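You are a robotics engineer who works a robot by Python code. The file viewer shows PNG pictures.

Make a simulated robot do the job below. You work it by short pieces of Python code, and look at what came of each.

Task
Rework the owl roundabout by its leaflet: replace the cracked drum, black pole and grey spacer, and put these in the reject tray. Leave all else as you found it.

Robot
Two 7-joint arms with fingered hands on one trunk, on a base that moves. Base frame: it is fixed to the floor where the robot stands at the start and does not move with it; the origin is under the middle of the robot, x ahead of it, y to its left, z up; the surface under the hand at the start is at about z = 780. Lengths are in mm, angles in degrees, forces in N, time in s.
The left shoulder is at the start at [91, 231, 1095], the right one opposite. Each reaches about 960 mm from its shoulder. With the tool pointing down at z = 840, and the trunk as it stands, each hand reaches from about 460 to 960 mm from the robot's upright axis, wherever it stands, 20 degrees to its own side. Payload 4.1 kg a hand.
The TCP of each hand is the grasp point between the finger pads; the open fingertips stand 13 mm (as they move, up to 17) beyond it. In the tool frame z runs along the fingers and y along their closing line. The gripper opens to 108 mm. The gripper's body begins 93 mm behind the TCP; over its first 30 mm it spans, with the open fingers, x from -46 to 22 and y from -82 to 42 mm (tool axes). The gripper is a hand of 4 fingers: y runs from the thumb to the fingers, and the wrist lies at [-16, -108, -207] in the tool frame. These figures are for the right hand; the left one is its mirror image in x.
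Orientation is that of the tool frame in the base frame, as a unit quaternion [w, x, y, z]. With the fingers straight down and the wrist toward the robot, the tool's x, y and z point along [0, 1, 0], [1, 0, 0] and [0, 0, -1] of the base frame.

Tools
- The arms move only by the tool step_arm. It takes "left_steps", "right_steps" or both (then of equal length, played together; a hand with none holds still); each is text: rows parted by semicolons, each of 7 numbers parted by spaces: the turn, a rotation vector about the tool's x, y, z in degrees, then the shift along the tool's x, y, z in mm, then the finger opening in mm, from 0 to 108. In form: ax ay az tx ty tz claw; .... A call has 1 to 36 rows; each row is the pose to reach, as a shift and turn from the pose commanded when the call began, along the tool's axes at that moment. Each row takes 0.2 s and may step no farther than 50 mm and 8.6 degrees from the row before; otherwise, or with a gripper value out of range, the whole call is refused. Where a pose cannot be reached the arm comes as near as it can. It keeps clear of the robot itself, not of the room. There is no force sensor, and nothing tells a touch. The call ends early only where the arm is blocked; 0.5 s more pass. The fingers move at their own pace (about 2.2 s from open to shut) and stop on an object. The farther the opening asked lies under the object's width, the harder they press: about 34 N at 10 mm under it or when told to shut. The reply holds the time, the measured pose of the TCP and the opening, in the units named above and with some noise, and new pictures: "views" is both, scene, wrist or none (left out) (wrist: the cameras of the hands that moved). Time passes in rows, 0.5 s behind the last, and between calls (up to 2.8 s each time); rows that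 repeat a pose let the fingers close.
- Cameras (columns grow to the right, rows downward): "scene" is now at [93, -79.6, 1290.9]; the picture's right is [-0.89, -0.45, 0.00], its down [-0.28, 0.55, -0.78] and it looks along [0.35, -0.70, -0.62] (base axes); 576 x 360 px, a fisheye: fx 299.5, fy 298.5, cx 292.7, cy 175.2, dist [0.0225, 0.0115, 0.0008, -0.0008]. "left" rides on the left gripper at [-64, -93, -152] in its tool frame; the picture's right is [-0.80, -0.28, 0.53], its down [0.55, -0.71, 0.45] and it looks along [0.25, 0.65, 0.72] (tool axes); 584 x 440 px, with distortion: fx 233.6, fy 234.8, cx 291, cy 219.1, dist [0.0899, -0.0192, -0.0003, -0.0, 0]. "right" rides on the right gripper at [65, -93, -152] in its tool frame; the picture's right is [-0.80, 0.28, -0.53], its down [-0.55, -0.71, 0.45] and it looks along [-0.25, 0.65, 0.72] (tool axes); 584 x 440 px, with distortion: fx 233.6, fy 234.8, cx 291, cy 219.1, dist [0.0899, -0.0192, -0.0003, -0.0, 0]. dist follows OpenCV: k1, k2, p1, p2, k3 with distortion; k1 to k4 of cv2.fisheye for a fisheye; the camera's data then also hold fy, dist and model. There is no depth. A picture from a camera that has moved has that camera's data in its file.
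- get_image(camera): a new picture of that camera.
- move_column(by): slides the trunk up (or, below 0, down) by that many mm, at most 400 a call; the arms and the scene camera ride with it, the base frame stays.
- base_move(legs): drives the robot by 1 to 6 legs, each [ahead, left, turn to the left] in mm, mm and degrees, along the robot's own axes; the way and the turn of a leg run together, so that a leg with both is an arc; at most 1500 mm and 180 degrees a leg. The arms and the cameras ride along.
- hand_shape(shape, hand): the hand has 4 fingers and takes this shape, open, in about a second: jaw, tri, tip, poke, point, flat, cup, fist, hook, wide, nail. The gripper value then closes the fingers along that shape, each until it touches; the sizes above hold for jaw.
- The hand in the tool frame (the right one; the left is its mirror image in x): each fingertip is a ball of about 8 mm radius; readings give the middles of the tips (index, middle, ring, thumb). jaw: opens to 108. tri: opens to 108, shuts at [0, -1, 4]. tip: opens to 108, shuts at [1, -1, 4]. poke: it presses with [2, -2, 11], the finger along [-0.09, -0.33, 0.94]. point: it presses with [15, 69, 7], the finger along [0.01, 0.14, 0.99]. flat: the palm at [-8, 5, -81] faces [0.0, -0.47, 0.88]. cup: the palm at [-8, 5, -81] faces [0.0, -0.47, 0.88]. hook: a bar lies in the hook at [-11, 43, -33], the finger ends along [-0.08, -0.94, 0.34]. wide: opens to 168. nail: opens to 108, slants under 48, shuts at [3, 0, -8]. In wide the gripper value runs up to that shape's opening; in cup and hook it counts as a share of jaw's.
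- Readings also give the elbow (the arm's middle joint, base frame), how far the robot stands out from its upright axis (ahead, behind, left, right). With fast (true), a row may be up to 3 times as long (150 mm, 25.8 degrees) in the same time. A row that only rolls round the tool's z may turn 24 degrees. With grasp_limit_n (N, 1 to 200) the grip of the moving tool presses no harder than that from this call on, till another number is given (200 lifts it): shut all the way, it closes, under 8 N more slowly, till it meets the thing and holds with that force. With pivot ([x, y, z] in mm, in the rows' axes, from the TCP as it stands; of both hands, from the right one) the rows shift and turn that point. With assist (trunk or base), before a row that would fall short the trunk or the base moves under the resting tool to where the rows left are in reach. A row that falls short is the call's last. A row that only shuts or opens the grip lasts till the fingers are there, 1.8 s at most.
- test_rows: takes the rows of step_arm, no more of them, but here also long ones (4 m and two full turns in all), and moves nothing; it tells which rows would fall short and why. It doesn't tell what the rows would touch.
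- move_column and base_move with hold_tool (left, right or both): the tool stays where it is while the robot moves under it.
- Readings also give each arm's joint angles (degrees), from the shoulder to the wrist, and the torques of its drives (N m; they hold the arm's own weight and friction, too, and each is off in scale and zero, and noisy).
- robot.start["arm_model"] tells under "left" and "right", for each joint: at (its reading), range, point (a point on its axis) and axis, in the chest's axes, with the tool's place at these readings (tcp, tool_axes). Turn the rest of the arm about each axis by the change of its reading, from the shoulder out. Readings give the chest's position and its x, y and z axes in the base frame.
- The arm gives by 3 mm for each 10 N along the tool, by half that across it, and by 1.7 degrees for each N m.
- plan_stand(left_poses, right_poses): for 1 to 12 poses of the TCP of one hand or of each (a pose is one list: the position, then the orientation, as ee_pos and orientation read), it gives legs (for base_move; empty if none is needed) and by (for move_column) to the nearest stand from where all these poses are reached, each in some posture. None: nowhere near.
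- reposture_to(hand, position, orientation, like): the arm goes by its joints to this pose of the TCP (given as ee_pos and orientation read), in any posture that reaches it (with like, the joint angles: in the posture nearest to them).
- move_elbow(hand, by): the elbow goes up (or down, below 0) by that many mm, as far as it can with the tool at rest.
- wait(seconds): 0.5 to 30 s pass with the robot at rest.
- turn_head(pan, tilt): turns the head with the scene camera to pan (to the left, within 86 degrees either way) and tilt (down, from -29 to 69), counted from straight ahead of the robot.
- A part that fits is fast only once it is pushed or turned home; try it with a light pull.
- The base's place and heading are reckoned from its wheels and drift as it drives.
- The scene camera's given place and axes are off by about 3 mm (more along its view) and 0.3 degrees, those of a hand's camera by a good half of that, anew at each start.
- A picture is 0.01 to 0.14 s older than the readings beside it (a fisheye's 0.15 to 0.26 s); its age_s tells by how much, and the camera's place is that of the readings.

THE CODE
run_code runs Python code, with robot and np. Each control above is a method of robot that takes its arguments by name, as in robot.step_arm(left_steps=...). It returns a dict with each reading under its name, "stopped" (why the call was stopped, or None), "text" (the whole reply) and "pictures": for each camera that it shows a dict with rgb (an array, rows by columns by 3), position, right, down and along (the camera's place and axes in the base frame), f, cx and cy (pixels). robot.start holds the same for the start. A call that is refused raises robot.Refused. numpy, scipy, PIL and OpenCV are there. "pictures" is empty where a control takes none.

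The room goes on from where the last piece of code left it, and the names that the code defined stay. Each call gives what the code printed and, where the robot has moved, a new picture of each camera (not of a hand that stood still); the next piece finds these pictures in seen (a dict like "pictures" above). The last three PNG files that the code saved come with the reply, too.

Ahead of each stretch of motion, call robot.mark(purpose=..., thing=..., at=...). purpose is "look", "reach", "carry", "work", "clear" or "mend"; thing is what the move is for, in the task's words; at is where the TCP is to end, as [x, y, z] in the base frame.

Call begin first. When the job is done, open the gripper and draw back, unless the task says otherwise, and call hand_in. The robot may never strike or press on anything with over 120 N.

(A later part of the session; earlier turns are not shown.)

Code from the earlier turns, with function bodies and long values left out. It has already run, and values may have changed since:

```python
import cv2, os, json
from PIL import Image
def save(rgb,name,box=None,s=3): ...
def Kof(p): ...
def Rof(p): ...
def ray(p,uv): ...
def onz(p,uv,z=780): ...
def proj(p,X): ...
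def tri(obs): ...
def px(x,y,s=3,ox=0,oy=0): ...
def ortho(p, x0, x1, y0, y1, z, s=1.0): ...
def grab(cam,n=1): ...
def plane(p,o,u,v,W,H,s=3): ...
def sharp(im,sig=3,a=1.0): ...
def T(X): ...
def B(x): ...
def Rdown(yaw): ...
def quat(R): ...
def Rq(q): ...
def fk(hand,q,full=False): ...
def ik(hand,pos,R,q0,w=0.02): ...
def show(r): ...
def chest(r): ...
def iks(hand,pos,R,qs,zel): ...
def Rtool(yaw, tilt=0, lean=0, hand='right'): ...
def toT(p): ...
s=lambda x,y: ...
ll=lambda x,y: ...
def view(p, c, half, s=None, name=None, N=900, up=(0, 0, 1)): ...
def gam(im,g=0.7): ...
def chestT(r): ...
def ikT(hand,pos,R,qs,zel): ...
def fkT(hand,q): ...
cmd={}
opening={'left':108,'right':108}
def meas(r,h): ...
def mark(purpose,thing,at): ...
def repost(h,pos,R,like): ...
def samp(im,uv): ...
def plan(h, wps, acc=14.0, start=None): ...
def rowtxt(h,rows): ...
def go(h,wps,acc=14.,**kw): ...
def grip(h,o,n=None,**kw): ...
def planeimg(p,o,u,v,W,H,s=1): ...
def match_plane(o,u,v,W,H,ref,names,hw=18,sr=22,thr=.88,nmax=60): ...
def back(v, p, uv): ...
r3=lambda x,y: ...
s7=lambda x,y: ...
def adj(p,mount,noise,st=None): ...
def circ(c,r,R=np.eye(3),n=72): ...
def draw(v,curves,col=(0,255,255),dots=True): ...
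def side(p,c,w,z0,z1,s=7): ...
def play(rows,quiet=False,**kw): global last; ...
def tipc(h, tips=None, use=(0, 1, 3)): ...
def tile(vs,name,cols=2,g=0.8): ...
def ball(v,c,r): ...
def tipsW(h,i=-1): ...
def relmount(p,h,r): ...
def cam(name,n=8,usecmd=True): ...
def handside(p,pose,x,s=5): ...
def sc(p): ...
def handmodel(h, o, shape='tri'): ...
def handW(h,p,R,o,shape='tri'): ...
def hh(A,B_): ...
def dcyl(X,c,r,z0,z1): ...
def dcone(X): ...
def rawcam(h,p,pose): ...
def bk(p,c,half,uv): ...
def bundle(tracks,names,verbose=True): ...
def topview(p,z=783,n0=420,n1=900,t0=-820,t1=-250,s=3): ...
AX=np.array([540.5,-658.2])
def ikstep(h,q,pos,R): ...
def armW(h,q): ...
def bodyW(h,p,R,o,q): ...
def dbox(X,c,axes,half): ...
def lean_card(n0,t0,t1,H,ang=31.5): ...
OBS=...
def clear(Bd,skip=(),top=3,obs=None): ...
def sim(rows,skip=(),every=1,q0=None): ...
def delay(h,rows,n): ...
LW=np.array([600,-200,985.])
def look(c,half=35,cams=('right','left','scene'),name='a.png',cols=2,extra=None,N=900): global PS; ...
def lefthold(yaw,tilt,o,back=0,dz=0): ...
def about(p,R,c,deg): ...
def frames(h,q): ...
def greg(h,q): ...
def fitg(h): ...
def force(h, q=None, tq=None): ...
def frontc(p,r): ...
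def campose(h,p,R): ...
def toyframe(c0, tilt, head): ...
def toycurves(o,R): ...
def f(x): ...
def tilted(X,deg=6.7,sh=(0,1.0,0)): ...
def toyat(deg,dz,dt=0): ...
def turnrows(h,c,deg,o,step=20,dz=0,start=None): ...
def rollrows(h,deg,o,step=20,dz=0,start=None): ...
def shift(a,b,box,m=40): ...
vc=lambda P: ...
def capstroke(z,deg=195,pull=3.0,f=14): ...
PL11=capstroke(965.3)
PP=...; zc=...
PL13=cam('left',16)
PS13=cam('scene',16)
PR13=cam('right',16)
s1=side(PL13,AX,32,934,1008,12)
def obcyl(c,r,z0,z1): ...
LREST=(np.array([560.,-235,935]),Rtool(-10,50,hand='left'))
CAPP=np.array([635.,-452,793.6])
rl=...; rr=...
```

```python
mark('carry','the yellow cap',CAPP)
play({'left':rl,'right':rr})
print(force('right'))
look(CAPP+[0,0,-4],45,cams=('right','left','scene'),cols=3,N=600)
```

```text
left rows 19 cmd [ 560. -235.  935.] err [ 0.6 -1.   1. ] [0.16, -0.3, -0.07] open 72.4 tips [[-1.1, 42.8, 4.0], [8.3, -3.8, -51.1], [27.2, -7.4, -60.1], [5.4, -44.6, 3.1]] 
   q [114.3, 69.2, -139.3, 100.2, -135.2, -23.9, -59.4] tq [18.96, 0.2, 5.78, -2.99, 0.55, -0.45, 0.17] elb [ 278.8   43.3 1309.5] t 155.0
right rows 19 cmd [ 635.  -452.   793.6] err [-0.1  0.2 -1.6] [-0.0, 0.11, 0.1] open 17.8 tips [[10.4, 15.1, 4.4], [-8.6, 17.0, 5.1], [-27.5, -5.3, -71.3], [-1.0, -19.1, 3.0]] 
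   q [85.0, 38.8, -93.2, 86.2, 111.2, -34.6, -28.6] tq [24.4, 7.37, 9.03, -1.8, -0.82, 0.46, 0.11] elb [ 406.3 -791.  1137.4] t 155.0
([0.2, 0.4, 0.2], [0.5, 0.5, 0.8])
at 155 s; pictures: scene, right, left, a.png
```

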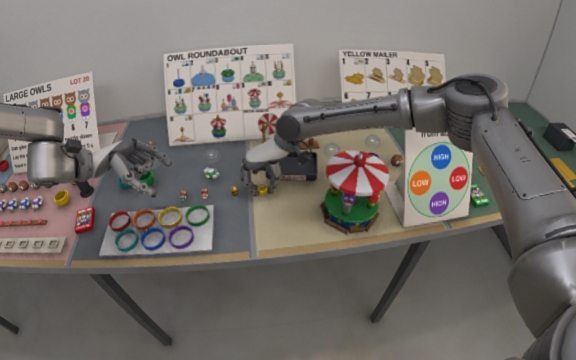

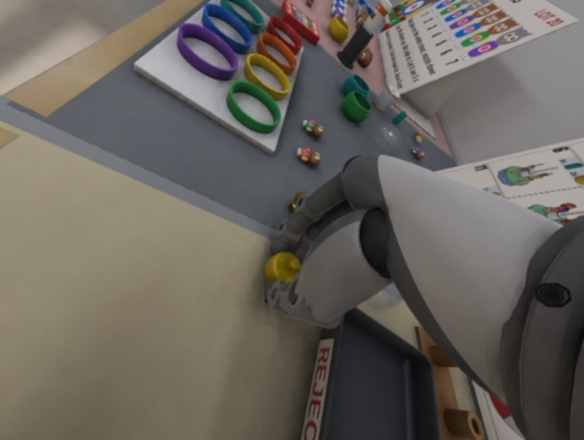

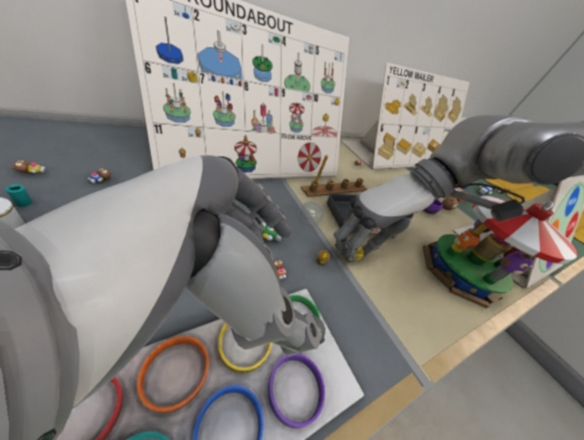

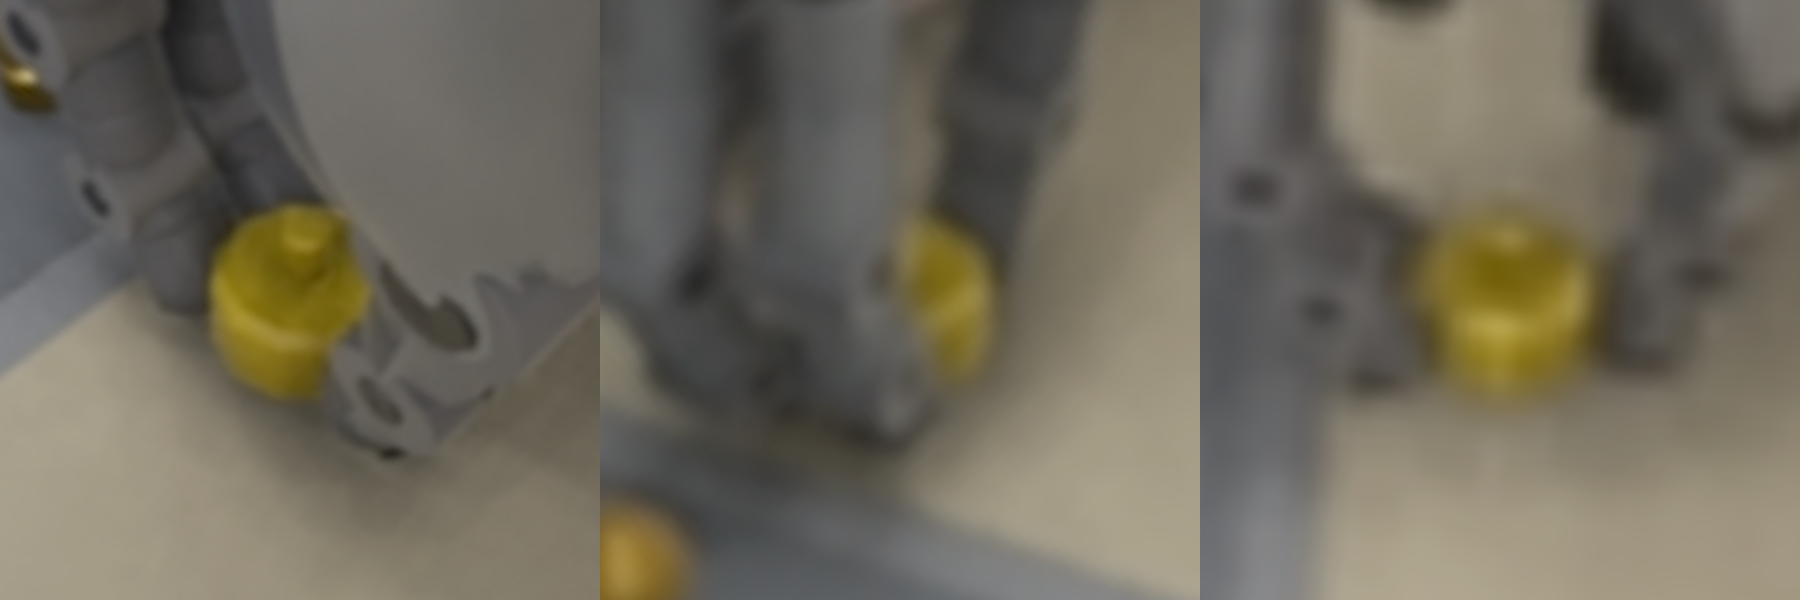

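```python
OBS['cap']=obcyl(CAPP,14,780,806)
CAPP[2]=792.2
CANP=np.array([528.,-425,824.])
for yaw in (50,65,80):
    R80=cmd['right'][1]
    r1=[(CAPP,R80,0),(CAPP,R80,38)]
    opening['right']=38
    r2=plan('right',[dict(p=CAPP+[0,0,120],v=45,b=70),dict(p=(575,-580,1015),R=Rtool(yaw),v=48,b=50),dict(p=(*AX,1005),v=40,b=25),dict(p=(*AX,949),v=16)],start=(CAPP,R80))
    r3=plan('right',[dict(p=(*AX,1030),v=20,b=15),dict(p=(535,-520,1030),v=40,b=60),dict(p=(CANP[0],CANP[1],930),v=40,b=50),dict(p=CANP,v=22)],start=r2[-1][:2])
    opening['right']=0
    print(yaw); sim({'right':r1+r2},skip=('table',)); q=sim({'right':r1+r2+r3},skip=('table','canopy','axle'))
print([np.round(r[0]).tolist() for r in r3])
```

```text
50
rows 18 arm-arm (151.9, 'indextip', 'index', 5)
  right [('cap', -9.0, 'thumbtip', 0), ('canopy', 3.8, 'thumbtip', 17), ('axle', 5.1, 'thumbtip', 16), ('finial', 15.0, 'index', 1), ('tray', 28.0, 'ring', 0)] q [ 106.2   79.1 -111.6  125.6   89.1  -28.4   17.8] elb [ 245.4 -966.5 1280.6]
rows 36 arm-arm (131.8, 'indextip', 'index', 31)
  right [('cap', -9.0, 'thumbtip', 0), ('finial', 15.0, 'index', 1), ('tray', 28.0, 'ring', 0)] q [  90.    45.1 -106.4  118.1   39.8  -36.4   70.9] elb [ 397.5 -821.4 1171.3]
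65
rows 17 arm-arm (151.8, 'indextip', 'index', 4)
  right [('cap', -9.0, 'thumbtip', 0), ('canopy', 3.8, 'thumbtip', 16), ('axle', 5.1, 'thumbtip', 15), ('finial', 15.0, 'index', 1), ('tray', 28.0, 'ring', 0)] q [ 97.7  78.5 -97.5 119.3 111.5 -36.7 -14.5] elb [ 254.6 -971.  1255.8]
rows 35 arm-arm (133.0, 'indextip', 'index', 30)
  right [('cap', -9.0, 'thumbtip', 0), ('finial', 15.0, 'index', 1), ('tray', 28.0, 'ring', 0)] q [  90.    45.8 -104.6  115.7   54.8  -27.9   44.8] elb [ 395.7 -825.2 1173.2]
80
rows 17 arm-arm (152.1, 'indextip', 'index', 4)
  right [('cap', -9.0, 'thumbtip', 0), ('canopy', 3.8, 'thumbtip', 16), ('axle', 5.1, 'thumbtip', 15), ('finial', 15.0, 'index', 1), ('tray', 28.0, 'ring', 0)] q [ 90.7  76.  -86.4 112.1 124.  -48.1 -37.2] elb [ 270.1 -968.6 1231.4]
rows 35 arm-arm (131.9, 'indextip', 'middle', 30)
  right [('cap', -9.0, 'thumbtip', 0), ('finial', 15.0, 'index', 1), ('tray', 28.0, 'ring', 0)] q [  93.5   44.5 -104.6  112.2   83.6  -22.7    8.8] elb [ 399.  -810.7 1192.5]
[[540.0, -658.0, 956.0], [540.0, -658.0, 974.0], [540.0, -658.0, 993.0], [540.0, -658.0, 1012.0], [540.0, -655.0, 1025.0], [540.0, -643.0, 1030.0], [539.0, -622.0, 1030.0], [538.0, -588.0, 1030.0], [536.0, -550.0, 1027.0], [534.0, -513.0, 1014.0], [532.0, -482.0, 990.0], [530.0, -455.0, 962.0], [529.0, -435.0, 929.0], [528.0, -426.0, 895.0], [528.0, -425.0, 871.0], [528.0, -425.0, 850.0], [528.0, -425.0, 831.0], [528.0, -425.0, 824.0]]
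at 155 s; pictures: none, as the robot has not moved
```

```python
R80=cmd['right'][1]
play({'right':[(CAPP,R80,0)]},quiet=True); print(force('right'))
mark('clear','the yellow cap',CAPP+[0,0,60])
grip('right',36,quiet=True)
mark('reach','the canopy',(*AX,949))
r2=plan('right',[dict(p=CAPP+[0,0,120],v=45,b=70),dict(p=(575,-580,1018),v=48,b=50),dict(p=(*AX,1008),v=40,b=25),dict(p=(*AX,949.5),v=16)])
sim({'right':r2},skip=('table','cap'))
play({'right':r2})
print(force('right'))
PR_=cam('right'); PS_=cam('scene'); PL_=cam('left')
hub=[circ((*AX,z),12.7,n=24) for z in (938,950.3)]+[circ((*AX,963),4,n=10)]
tile([draw(view(PR_,(*AX,948),40,N=600),hub),draw(view(PS_,(*AX,948),45,N=600),hub),draw(view(PL_,(*AX,948),45,N=600),hub),view(PR_,(635,-420,790),60,N=600),view(PS_,(635,-420,790),60,N=600),view(PL_,(635,-420,790),60,N=600)],'a.png',3)
```

```text
([-0.6, -0.0, 2.9], [0.5, 0.5, 0.8])
rows 15 arm-arm (152.5, 'indextip', 'index', 2)
  right [('canopy', 3.9, 'thumbtip', 14), ('axle', 4.1, 'thumbtip', 13), ('finial', 17.6, 'index', 0), ('tray', 33.9, 'ring', 0)] q [ 90.7  76.  -86.3 112.1 124.  -48.2 -37.2] elb [ 270.  -968.6 1231.5]
right rows 15 cmd [ 540.5 -658.2  949.5] err [ 0.8 -0.1  0.1] [-0.0, 0.11, 0.1] open 36.5 tips [[10.4, 25.3, 4.9], [-9.4, 25.9, 3.9], [-26.7, -7.0, -60.0], [-2.0, -26.5, 2.3]] 
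   q [90.8, 76.0, -86.9, 112.1, 123.9, -47.8, -37.6] tq [18.7, 4.54, 9.42, -3.21, -0.69, 0.48, 0.07] elb [ 265.2 -967.5 1235. ] t 161.5
([-0.1, -0.3, 0.3], [0.4, 0.5, 0.8])
at 162 s; pictures: scene, right, a.png
```

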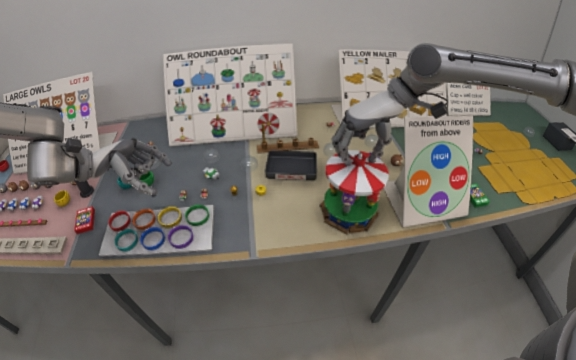

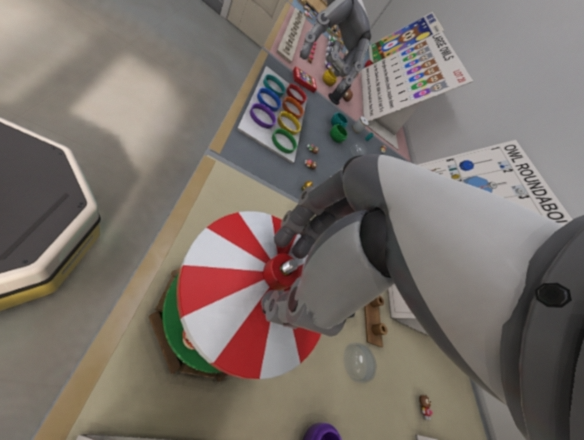

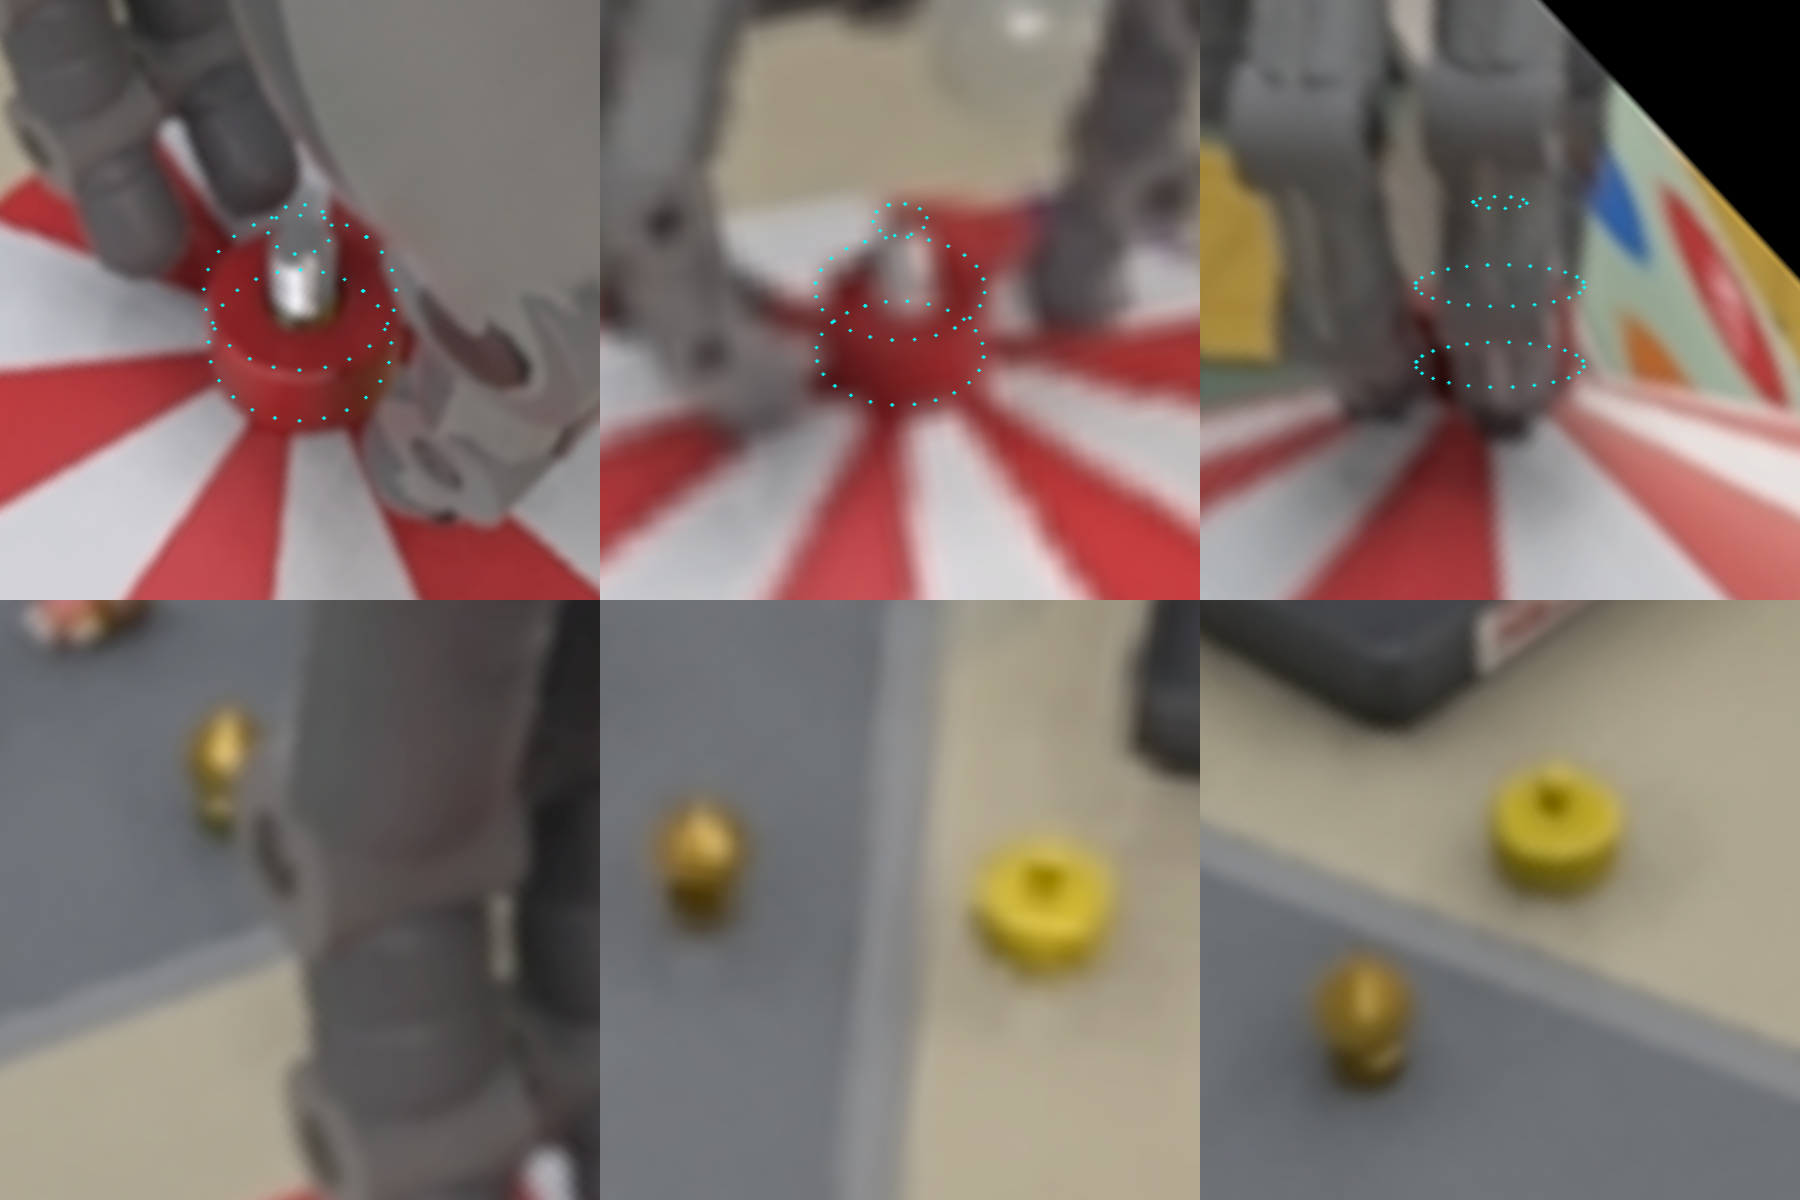

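```python
pH=np.array([540.3,-658.5,948.])
play({'right':[(pH,R80,36),(pH,R80,0)]},grasp_limit_n=10)
print(tipc('right'),force('right'))
mark('carry','the canopy',CANP)
go('right',[dict(p=pH+[0,0,22],v=8)],acc=5)
print(tipc('right'),force('right'))
look((*AX,900),110)
```

```text
right rows 2 cmd [ 540.3 -658.5  948. ] err [-0.8  1.3 -0.4] [0.11, 0.0, 0.1] open 18.4 tips [[10.2, 14.1, 4.4], [-10.4, 17.7, 3.9], [-26.7, -7.0, -60.0], [-1.2, -18.8, 3.7]] 
   q [90.7, 76.1, -86.9, 112.3, 123.8, -47.6, -37.6] tq [18.01, 5.34, 8.9, -2.79, -0.71, 0.42, 0.05] elb [ 268.5 -968.3 1233.6] t 163.0
(array([ 2.8, -0.3]), np.float64(11.065989428045249), np.float64(-3.9999999999999996)) ([-0.0, 0.3, 1.1], [0.4, 0.5, 0.8])
right rows 5 cmd [ 540.3 -658.5  970. ] err [ 0.6 -0.5  0.6] [0.11, 0.0, 0.1] open 16.3 tips [[10.8, 13.7, 4.7], [-9.5, 17.0, 3.6], [-27.3, -5.3, -70.4], [-1.2, -18.8, 3.7]] 
   q [92.0, 76.6, -85.2, 111.7, 125.2, -50.3, -37.1] tq [18.49, 4.86, 9.77, -3.73, -0.7, 0.5, 0.02] elb [ 260.5 -968.1 1241.1] t 164.3
(array([ 1.8, -0.4]), np.float64(10.720753151890928), np.float64(-3.9999999999999996)) ([-0.2, 0.4, -0.3], [0.4, 0.5, 0.8])
at 164 s; pictures: scene, right, a.png
```

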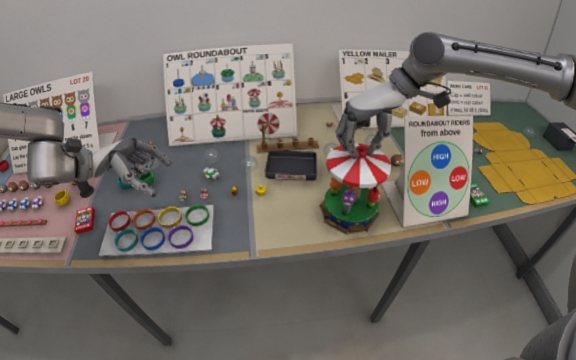

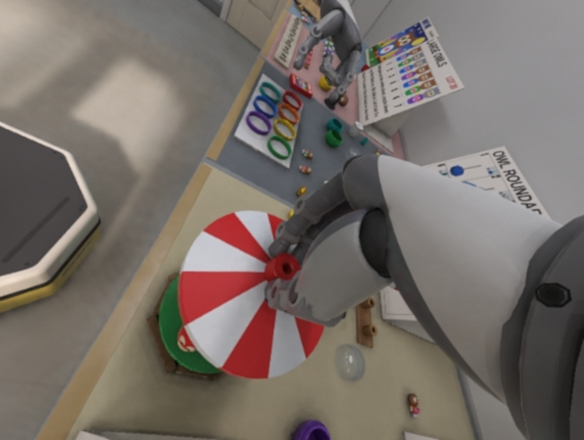

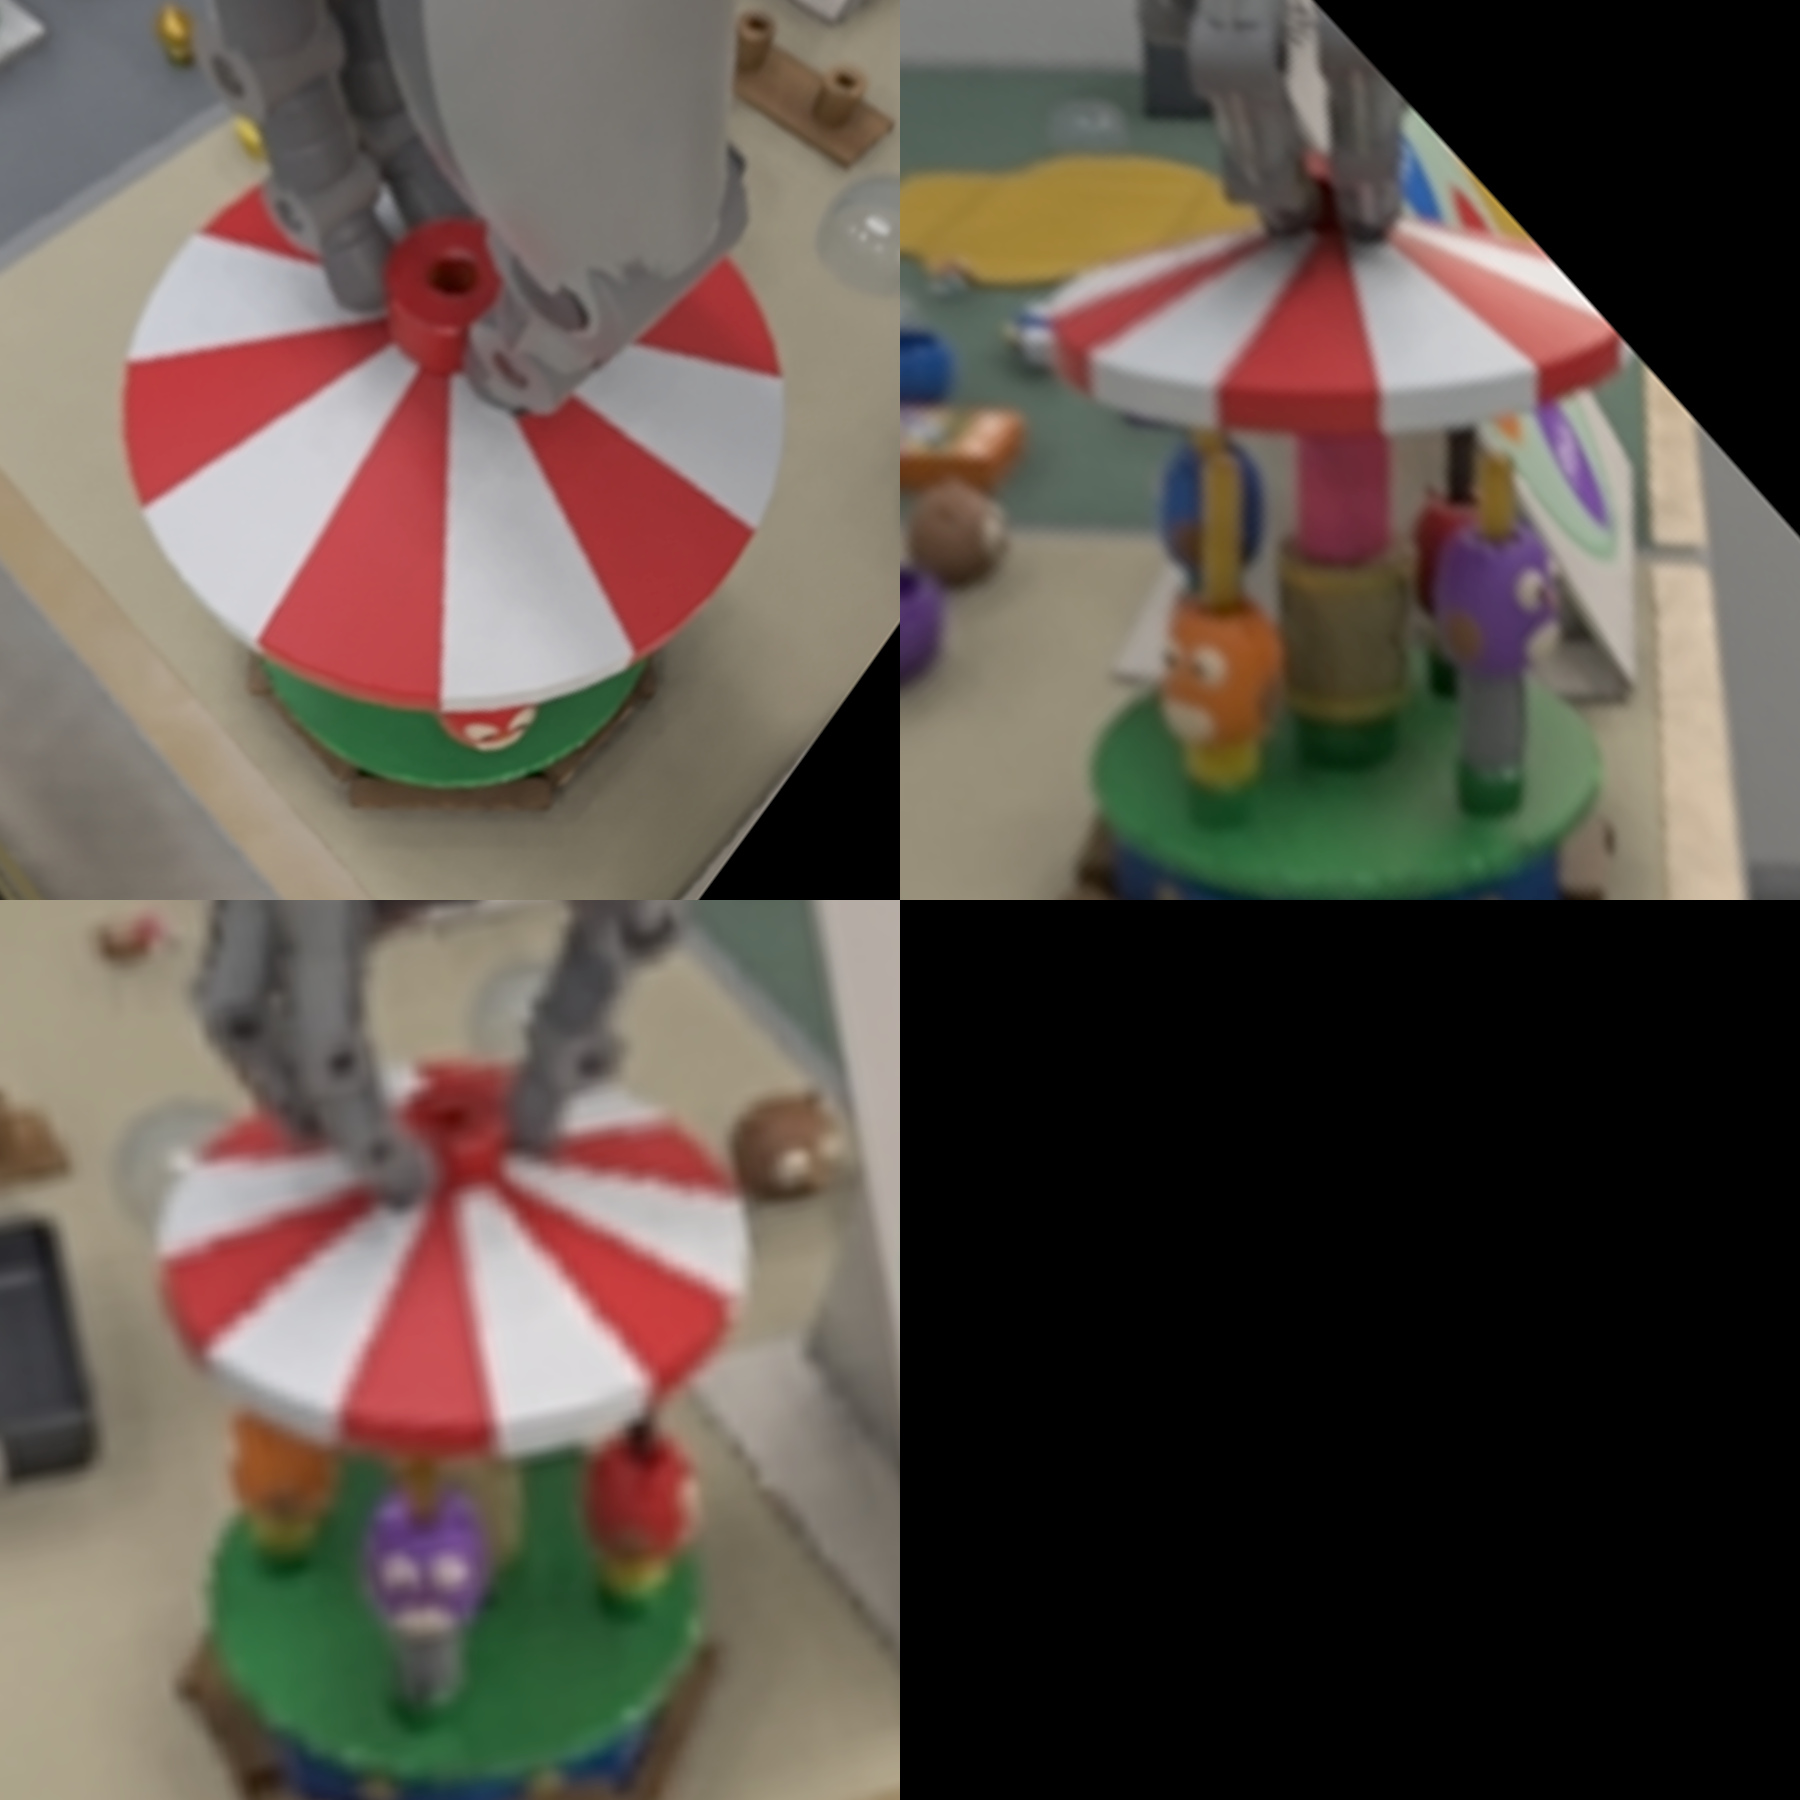

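```python
OBS.pop('canopy'); OBS['axle']=obcyl(AX,12,830,964); OBS['poles']=obcyl(AX,60,820,911)
r3=plan('right',[dict(p=(540.3,-658.5,1032),v=20,b=15),dict(p=(535,-520,1032),v=40,b=60),dict(p=(CANP[0],CANP[1],930),v=40,b=50),dict(p=(CANP[0],CANP[1],828),v=22)])
sim({'right':r3})
play({'right':r3})
print(tipc('right'),force('right'))
PL_=cam('left'); PS_=cam('scene'); PR_=cam('right')
tile([view(PL_,(CANP[0],CANP[1],810),100),view(PS_,(CANP[0],CANP[1],810),100),view(PL_,(*AX,890),100),view(PS_,(*AX,890),100)],'a.png',2)
```

```text
rows 17 arm-arm (137.9, 'indextip', 'palm', 15)
  right [('axle', 0.9, 'thumbtip', 0), ('table', 34.7, 'thumbtip', 16)] q [  93.6   44.8 -104.2  112.4   84.2  -23.2    8.4] elb [ 398.3 -811.7 1194.2]
right rows 17 cmd [ 528. -425.  828.] err [2.1 0.7 0.6] [-0.0, 0.11, 0.1] open 18.1 tips [[10.2, 13.5, 3.4], [-10.6, 15.7, 3.7], [-27.7, -5.1, -71.3], [-1.3, -18.2, 3.1]] 
   q [94.0, 45.0, -104.3, 112.4, 84.7, -23.1, 7.9] tq [21.69, 6.4, 9.22, -1.92, -1.04, 0.69, 0.05] elb [ 394.3 -813.2 1198.9] t 168.9
(array([ 1.7, -0.4]), np.float64(10.106630617782045), np.float64(-3.4)) ([0.0, -0.1, -0.1], [0.6, 0.6, 1.0])
at 169 s; pictures: scene, right, a.png
```

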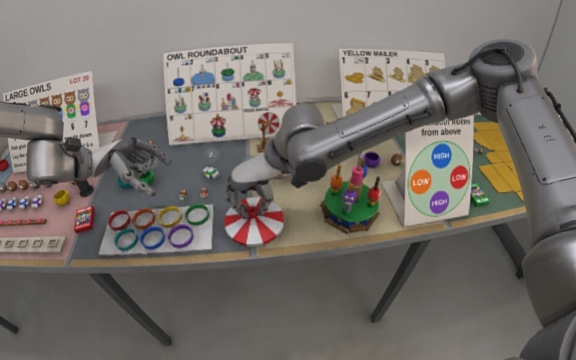

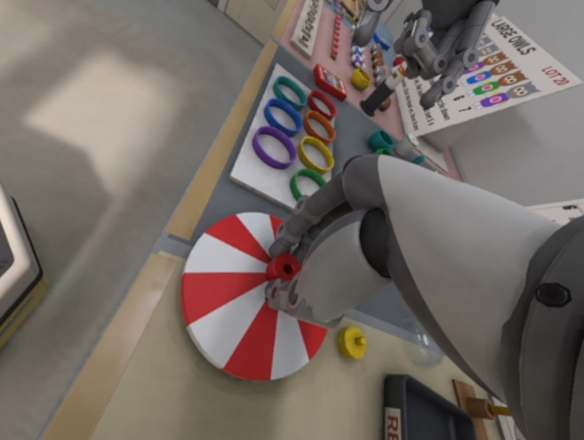

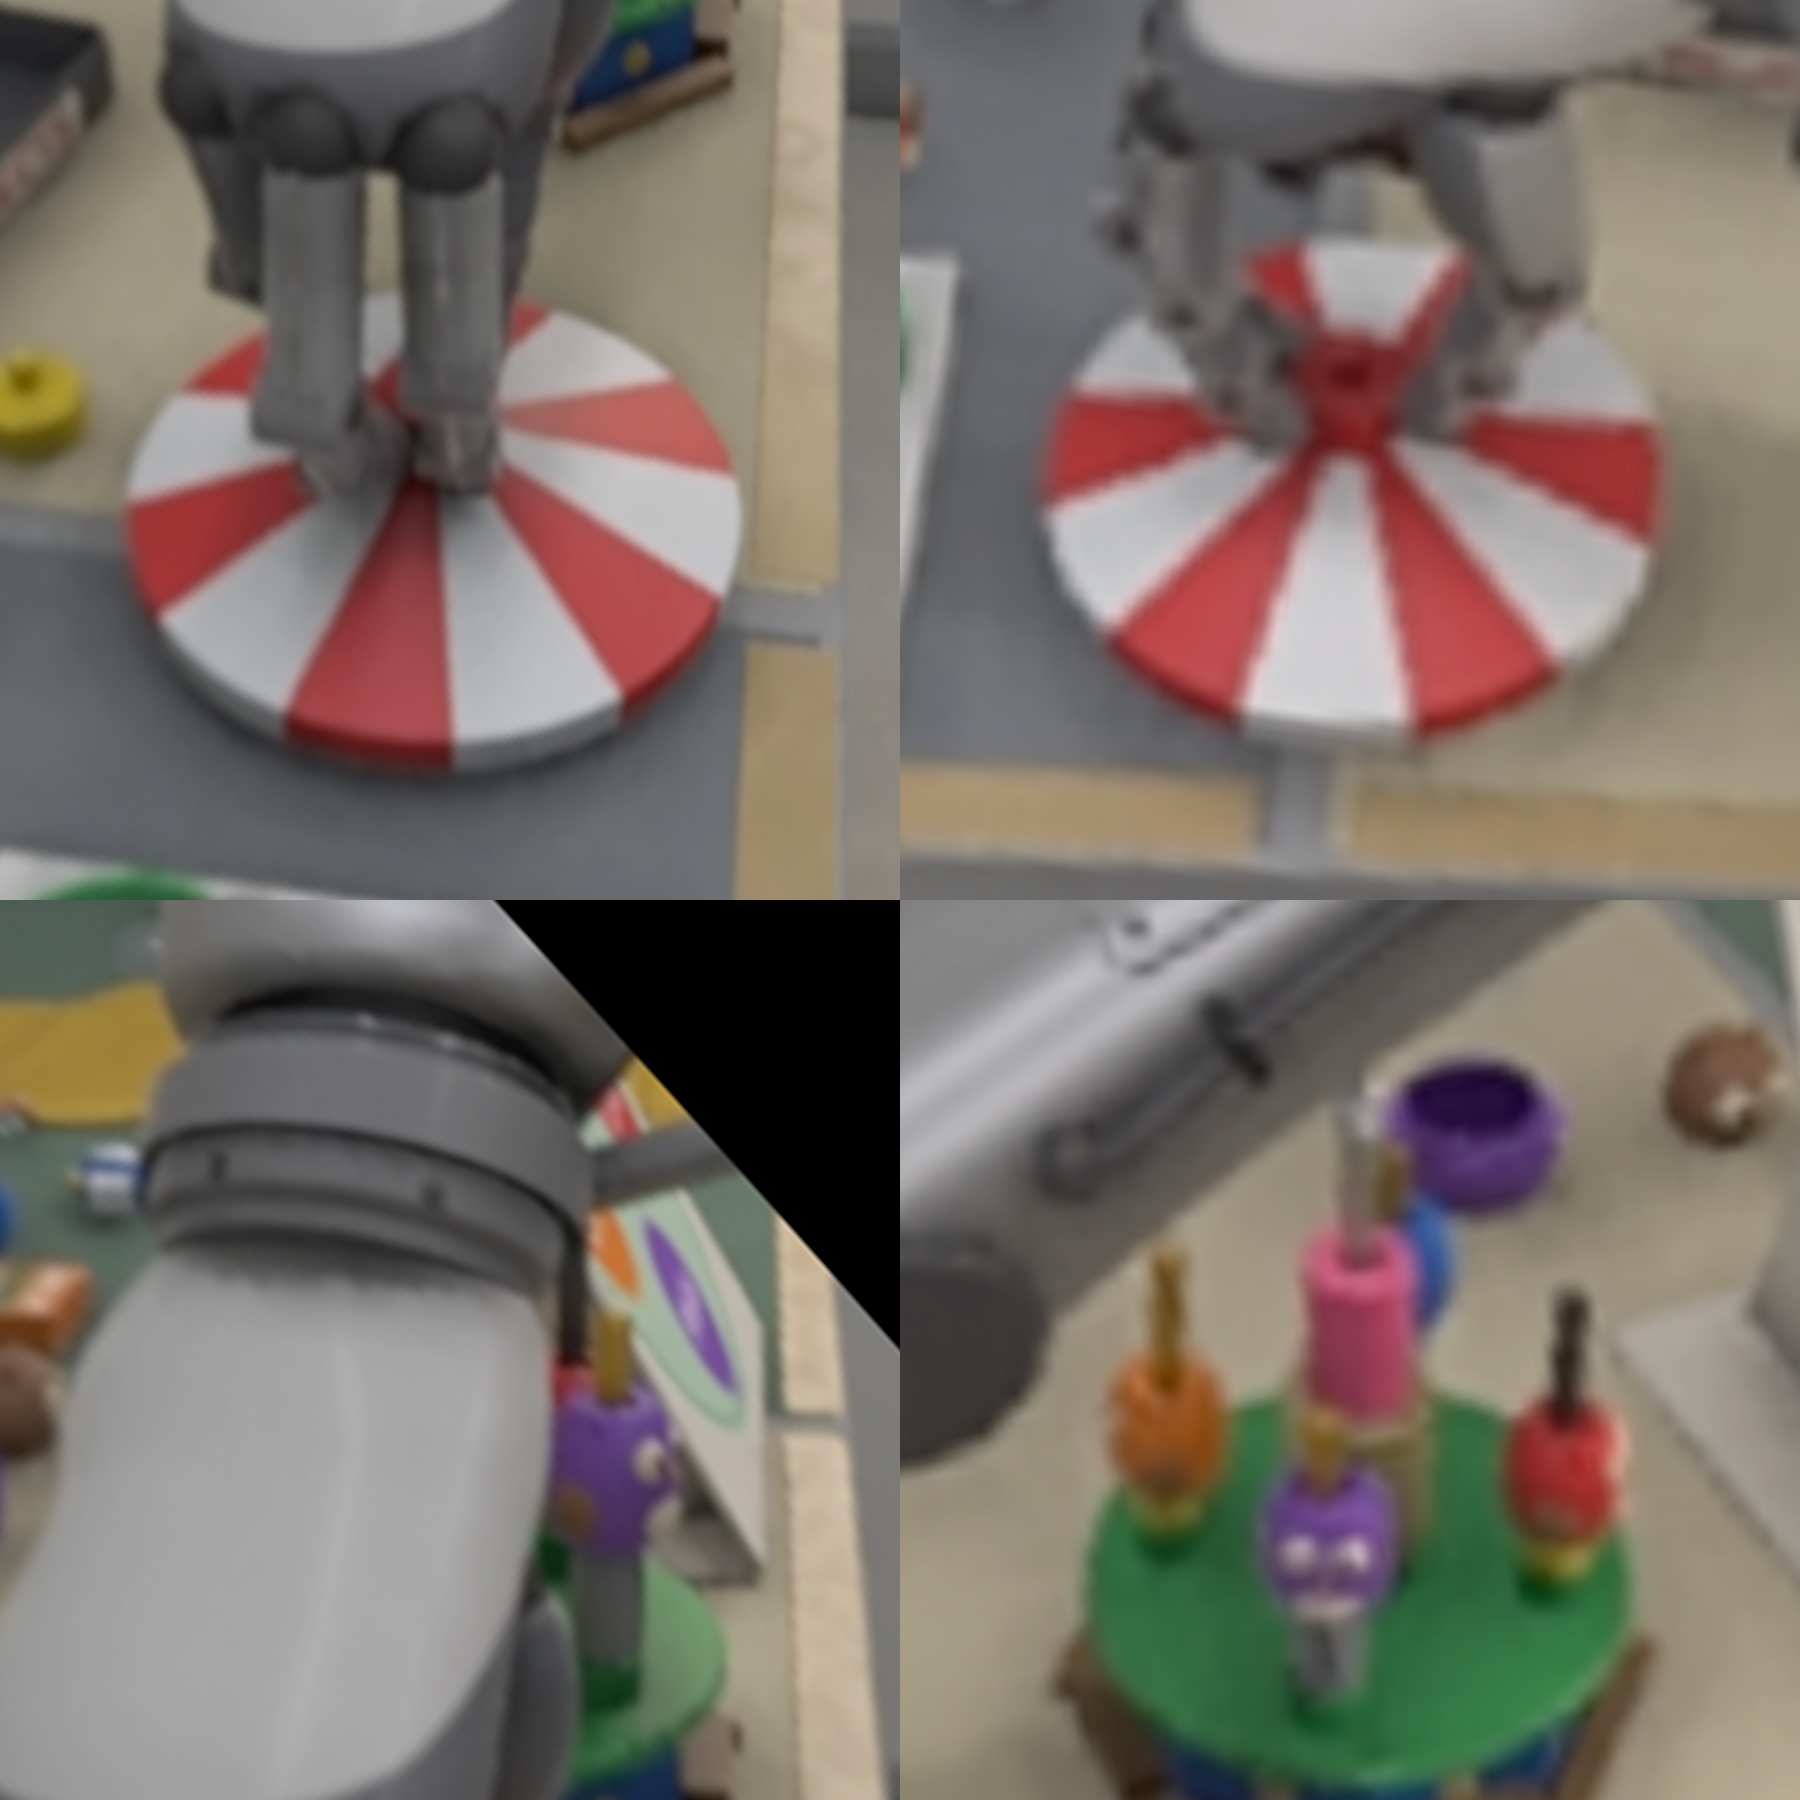

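```python
CANP=np.array([528.,-425,822.5])
go('right',[dict(p=CANP,v=3)],acc=4)
print(tipc('right'),force('right'))
vs_=view(PS_,(*AX,890),100)
for nm,uv in (('sleeve top',(458,355)),('axle top',(460,200))):
    d_=ray(vs_,uv); o_=np.array(vs_['position']); s_=np.dot(np.array(AX)-o_[:2],d_[:2])/np.dot(d_[:2],d_[:2]); print(nm,o_+s_*d_)
```

```text
right rows 3 cmd [ 528.  -425.   822.5] err [ 0.   0.3 -0.2] [-0.0, 0.11, 0.1] open 18.1 tips [[10.2, 13.5, 3.4], [-10.6, 15.7, 3.7], [-27.7, -5.1, -71.3], [-1.3, -18.2, 3.1]] 
   q [93.3, 44.8, -104.5, 112.2, 83.6, -22.9, 8.4] tq [22.35, 6.85, 9.18, -1.64, -1.1, 0.71, 0.06] elb [ 395.5 -812.1 1192.9] t 170.0
(array([ 1.7, -0.4]), np.float64(10.106630617782045), np.float64(-3.4)) ([0.3, 0.5, -1.4], [0.6, 0.6, 1.0])
sleeve top [ 539.7 -659.9  917.3]
axle top [ 539.6 -660.2  959. ]
at 170 s; pictures: scene, right
```

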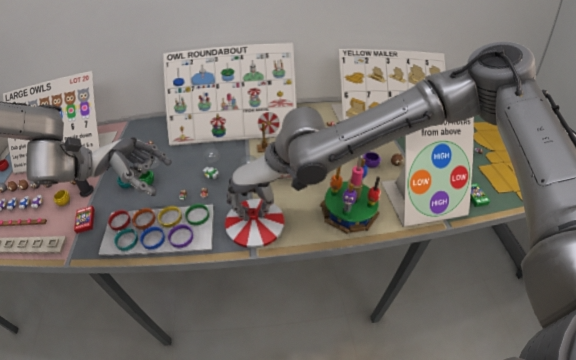

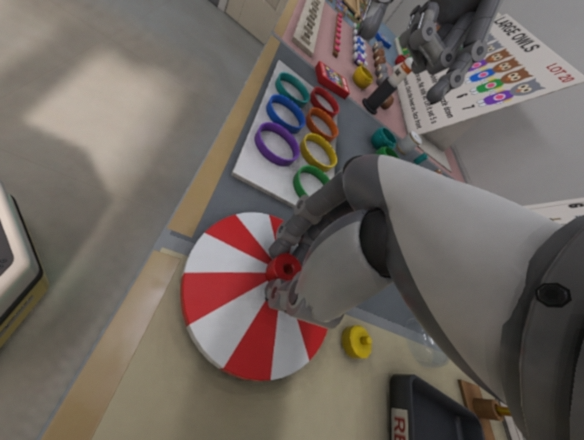

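```python
CANP[2]=820.5
play({'right':[(CANP,R80,0)]})
print(tipc('right'),force('right'))
```

```text
right rows 1 cmd [ 528.  -425.   820.5] err [ 0.1 -0.5  1.7] [0.11, 0.0, 0.1] open 18.1 tips [[10.2, 13.5, 3.4], [-10.6, 15.7, 3.7], [-27.7, -5.1, -71.3], [-1.3, -18.2, 3.1]] 
   q [93.0, 44.7, -104.5, 112.1, 83.4, -22.7, 8.3] tq [21.36, 6.25, 9.1, -1.66, -1.08, 0.69, 0.07] elb [ 395.3 -811.4 1194.7] t 170.7
(array([ 1.7, -0.4]), np.float64(10.106630617782045), np.float64(-3.4)) ([-0.1, -0.4, 0.5], [0.6, 0.6, 1.0])
at 171 s; pictures: scene
```

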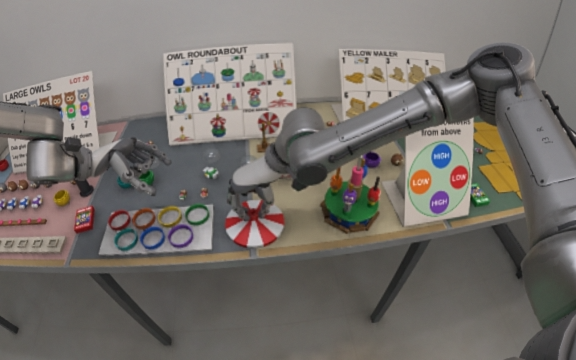

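```python
OBS['canopy']=lambda X: np.minimum(dcyl(X,CANP[:2],69,780,793),np.minimum(dcyl(X,CANP[:2],40,780,803),dcyl(X,CANP[:2],13,780,824)))
mark('clear','the canopy',CANP+[0,0,80])
grip('right',36,quiet=True)
R100=Rtool(100); pS=np.array([540.3,-658.7,912.])
mark('reach','the pink sleeve',pS)
r2=plan('right',[dict(p=CANP+[0,0,130],v=45,b=70),dict(p=(535,-560,1012),R=Rtool(95),v=48,b=50),dict(p=(*pS[:2],1008),R=R100,v=40,b=22),dict(p=pS,v=22)])
SLP=np.array([622.,-512,823.])
r3=plan('right',[dict(p=(*pS[:2],1030),v=24,b=15),dict(p=(600,-550,1030),v=40,b=60),dict(p=(*SLP[:2],930),v=40,b=50),dict(p=SLP,v=22)],start=(pS,R100))
sim({'right':r2},skip=('poles',)); sim({'right':r2+r3},skip=('poles',))
print([c_ for c_ in clear(bodyW('right',SLP,R100,36,sim({'right':r2+r3})['right']),(),6)])
play({'right':r2})
print(force('right'))
PL_=cam('left',16); PS_=cam('scene',16); PR_=cam('right',16); G1=(PR_,PL_,PS_)
tile([view(PR_,(*AX,880),90),view(PL_,(*AX,885),85),view(PS_,(*AX,885),85),view(PL_,(*CANP[:2],800),90)],'a.png',2)
```

```text
rows 17 arm-arm (133.2, 'indextip', 'middle', 2)
  right [('canopy', 4.1, 'thumbtip', 0), ('axle', 5.5, 'thumbtip', 13), ('table', 33.9, 'thumbtip', 0)] q [ 84.3  69.8 -81.3 103.2 131.  -60.1 -61.3] elb [ 300.9 -952.4 1197.3]
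rows 36 arm-arm (133.2, 'indextip', 'middle', 2)
  right [('canopy', 4.1, 'thumbtip', 0), ('axle', 5.5, 'thumbtip', 13), ('cap', 16.3, 'middletip', 35), ('table', 29.7, 'thumbtip', 35), ('tray', 34.2, 'thumbtip', 35)] q [ 82.4  43.1 -83.5  81.2 124.9 -54.9 -59.5] elb [ 400.3 -819.7 1131.2]
rows 36 arm-arm (133.2, 'indextip', 'middle', 2)
  right [('poles', -11.0, 'thumbtip', 16), ('canopy', 4.1, 'thumbtip', 0), ('axle', 5.5, 'thumbtip', 13), ('cap', 16.3, 'middletip', 35), ('table', 29.7, 'thumbtip', 35), ('tray', 34.2, 'thumbtip', 35)] q [ 82.4  43.1 -83.5  81.2 124.9 -54.9 -59.5] elb [ 400.3 -819.7 1131.2]
[(16.3, 'cap', 'middletip'), (16.7, 'axle', 'camera'), (29.7, 'table', 'thumbtip'), (34.2, 'tray', 'thumbtip'), (34.6, 'canopy', 'indextip'), (49.0, 'poles', 'camera')]
right rows 17 cmd [ 540.3 -658.7  912. ] err [ 1.2 -0.8 -0.5] [-0.02, 0.11, 0.17] open 36.9 tips [[10.4, 25.2, 5.3], [-9.4, 26.4, 4.0], [-26.4, -7.9, -59.7], [-2.5, -27.1, 2.9]] 
   q [84.2, 70.0, -81.0, 103.1, 130.9, -60.4, -61.5] tq [20.04, 7.07, 9.64, -2.1, -0.44, 0.21, 0.11] elb [ 295.6 -949.4 1198.2] t 176.3
([0.3, 0.6, -0.1], [0.4, 0.6, 0.8])
at 176 s; pictures: scene, right, a.png
```

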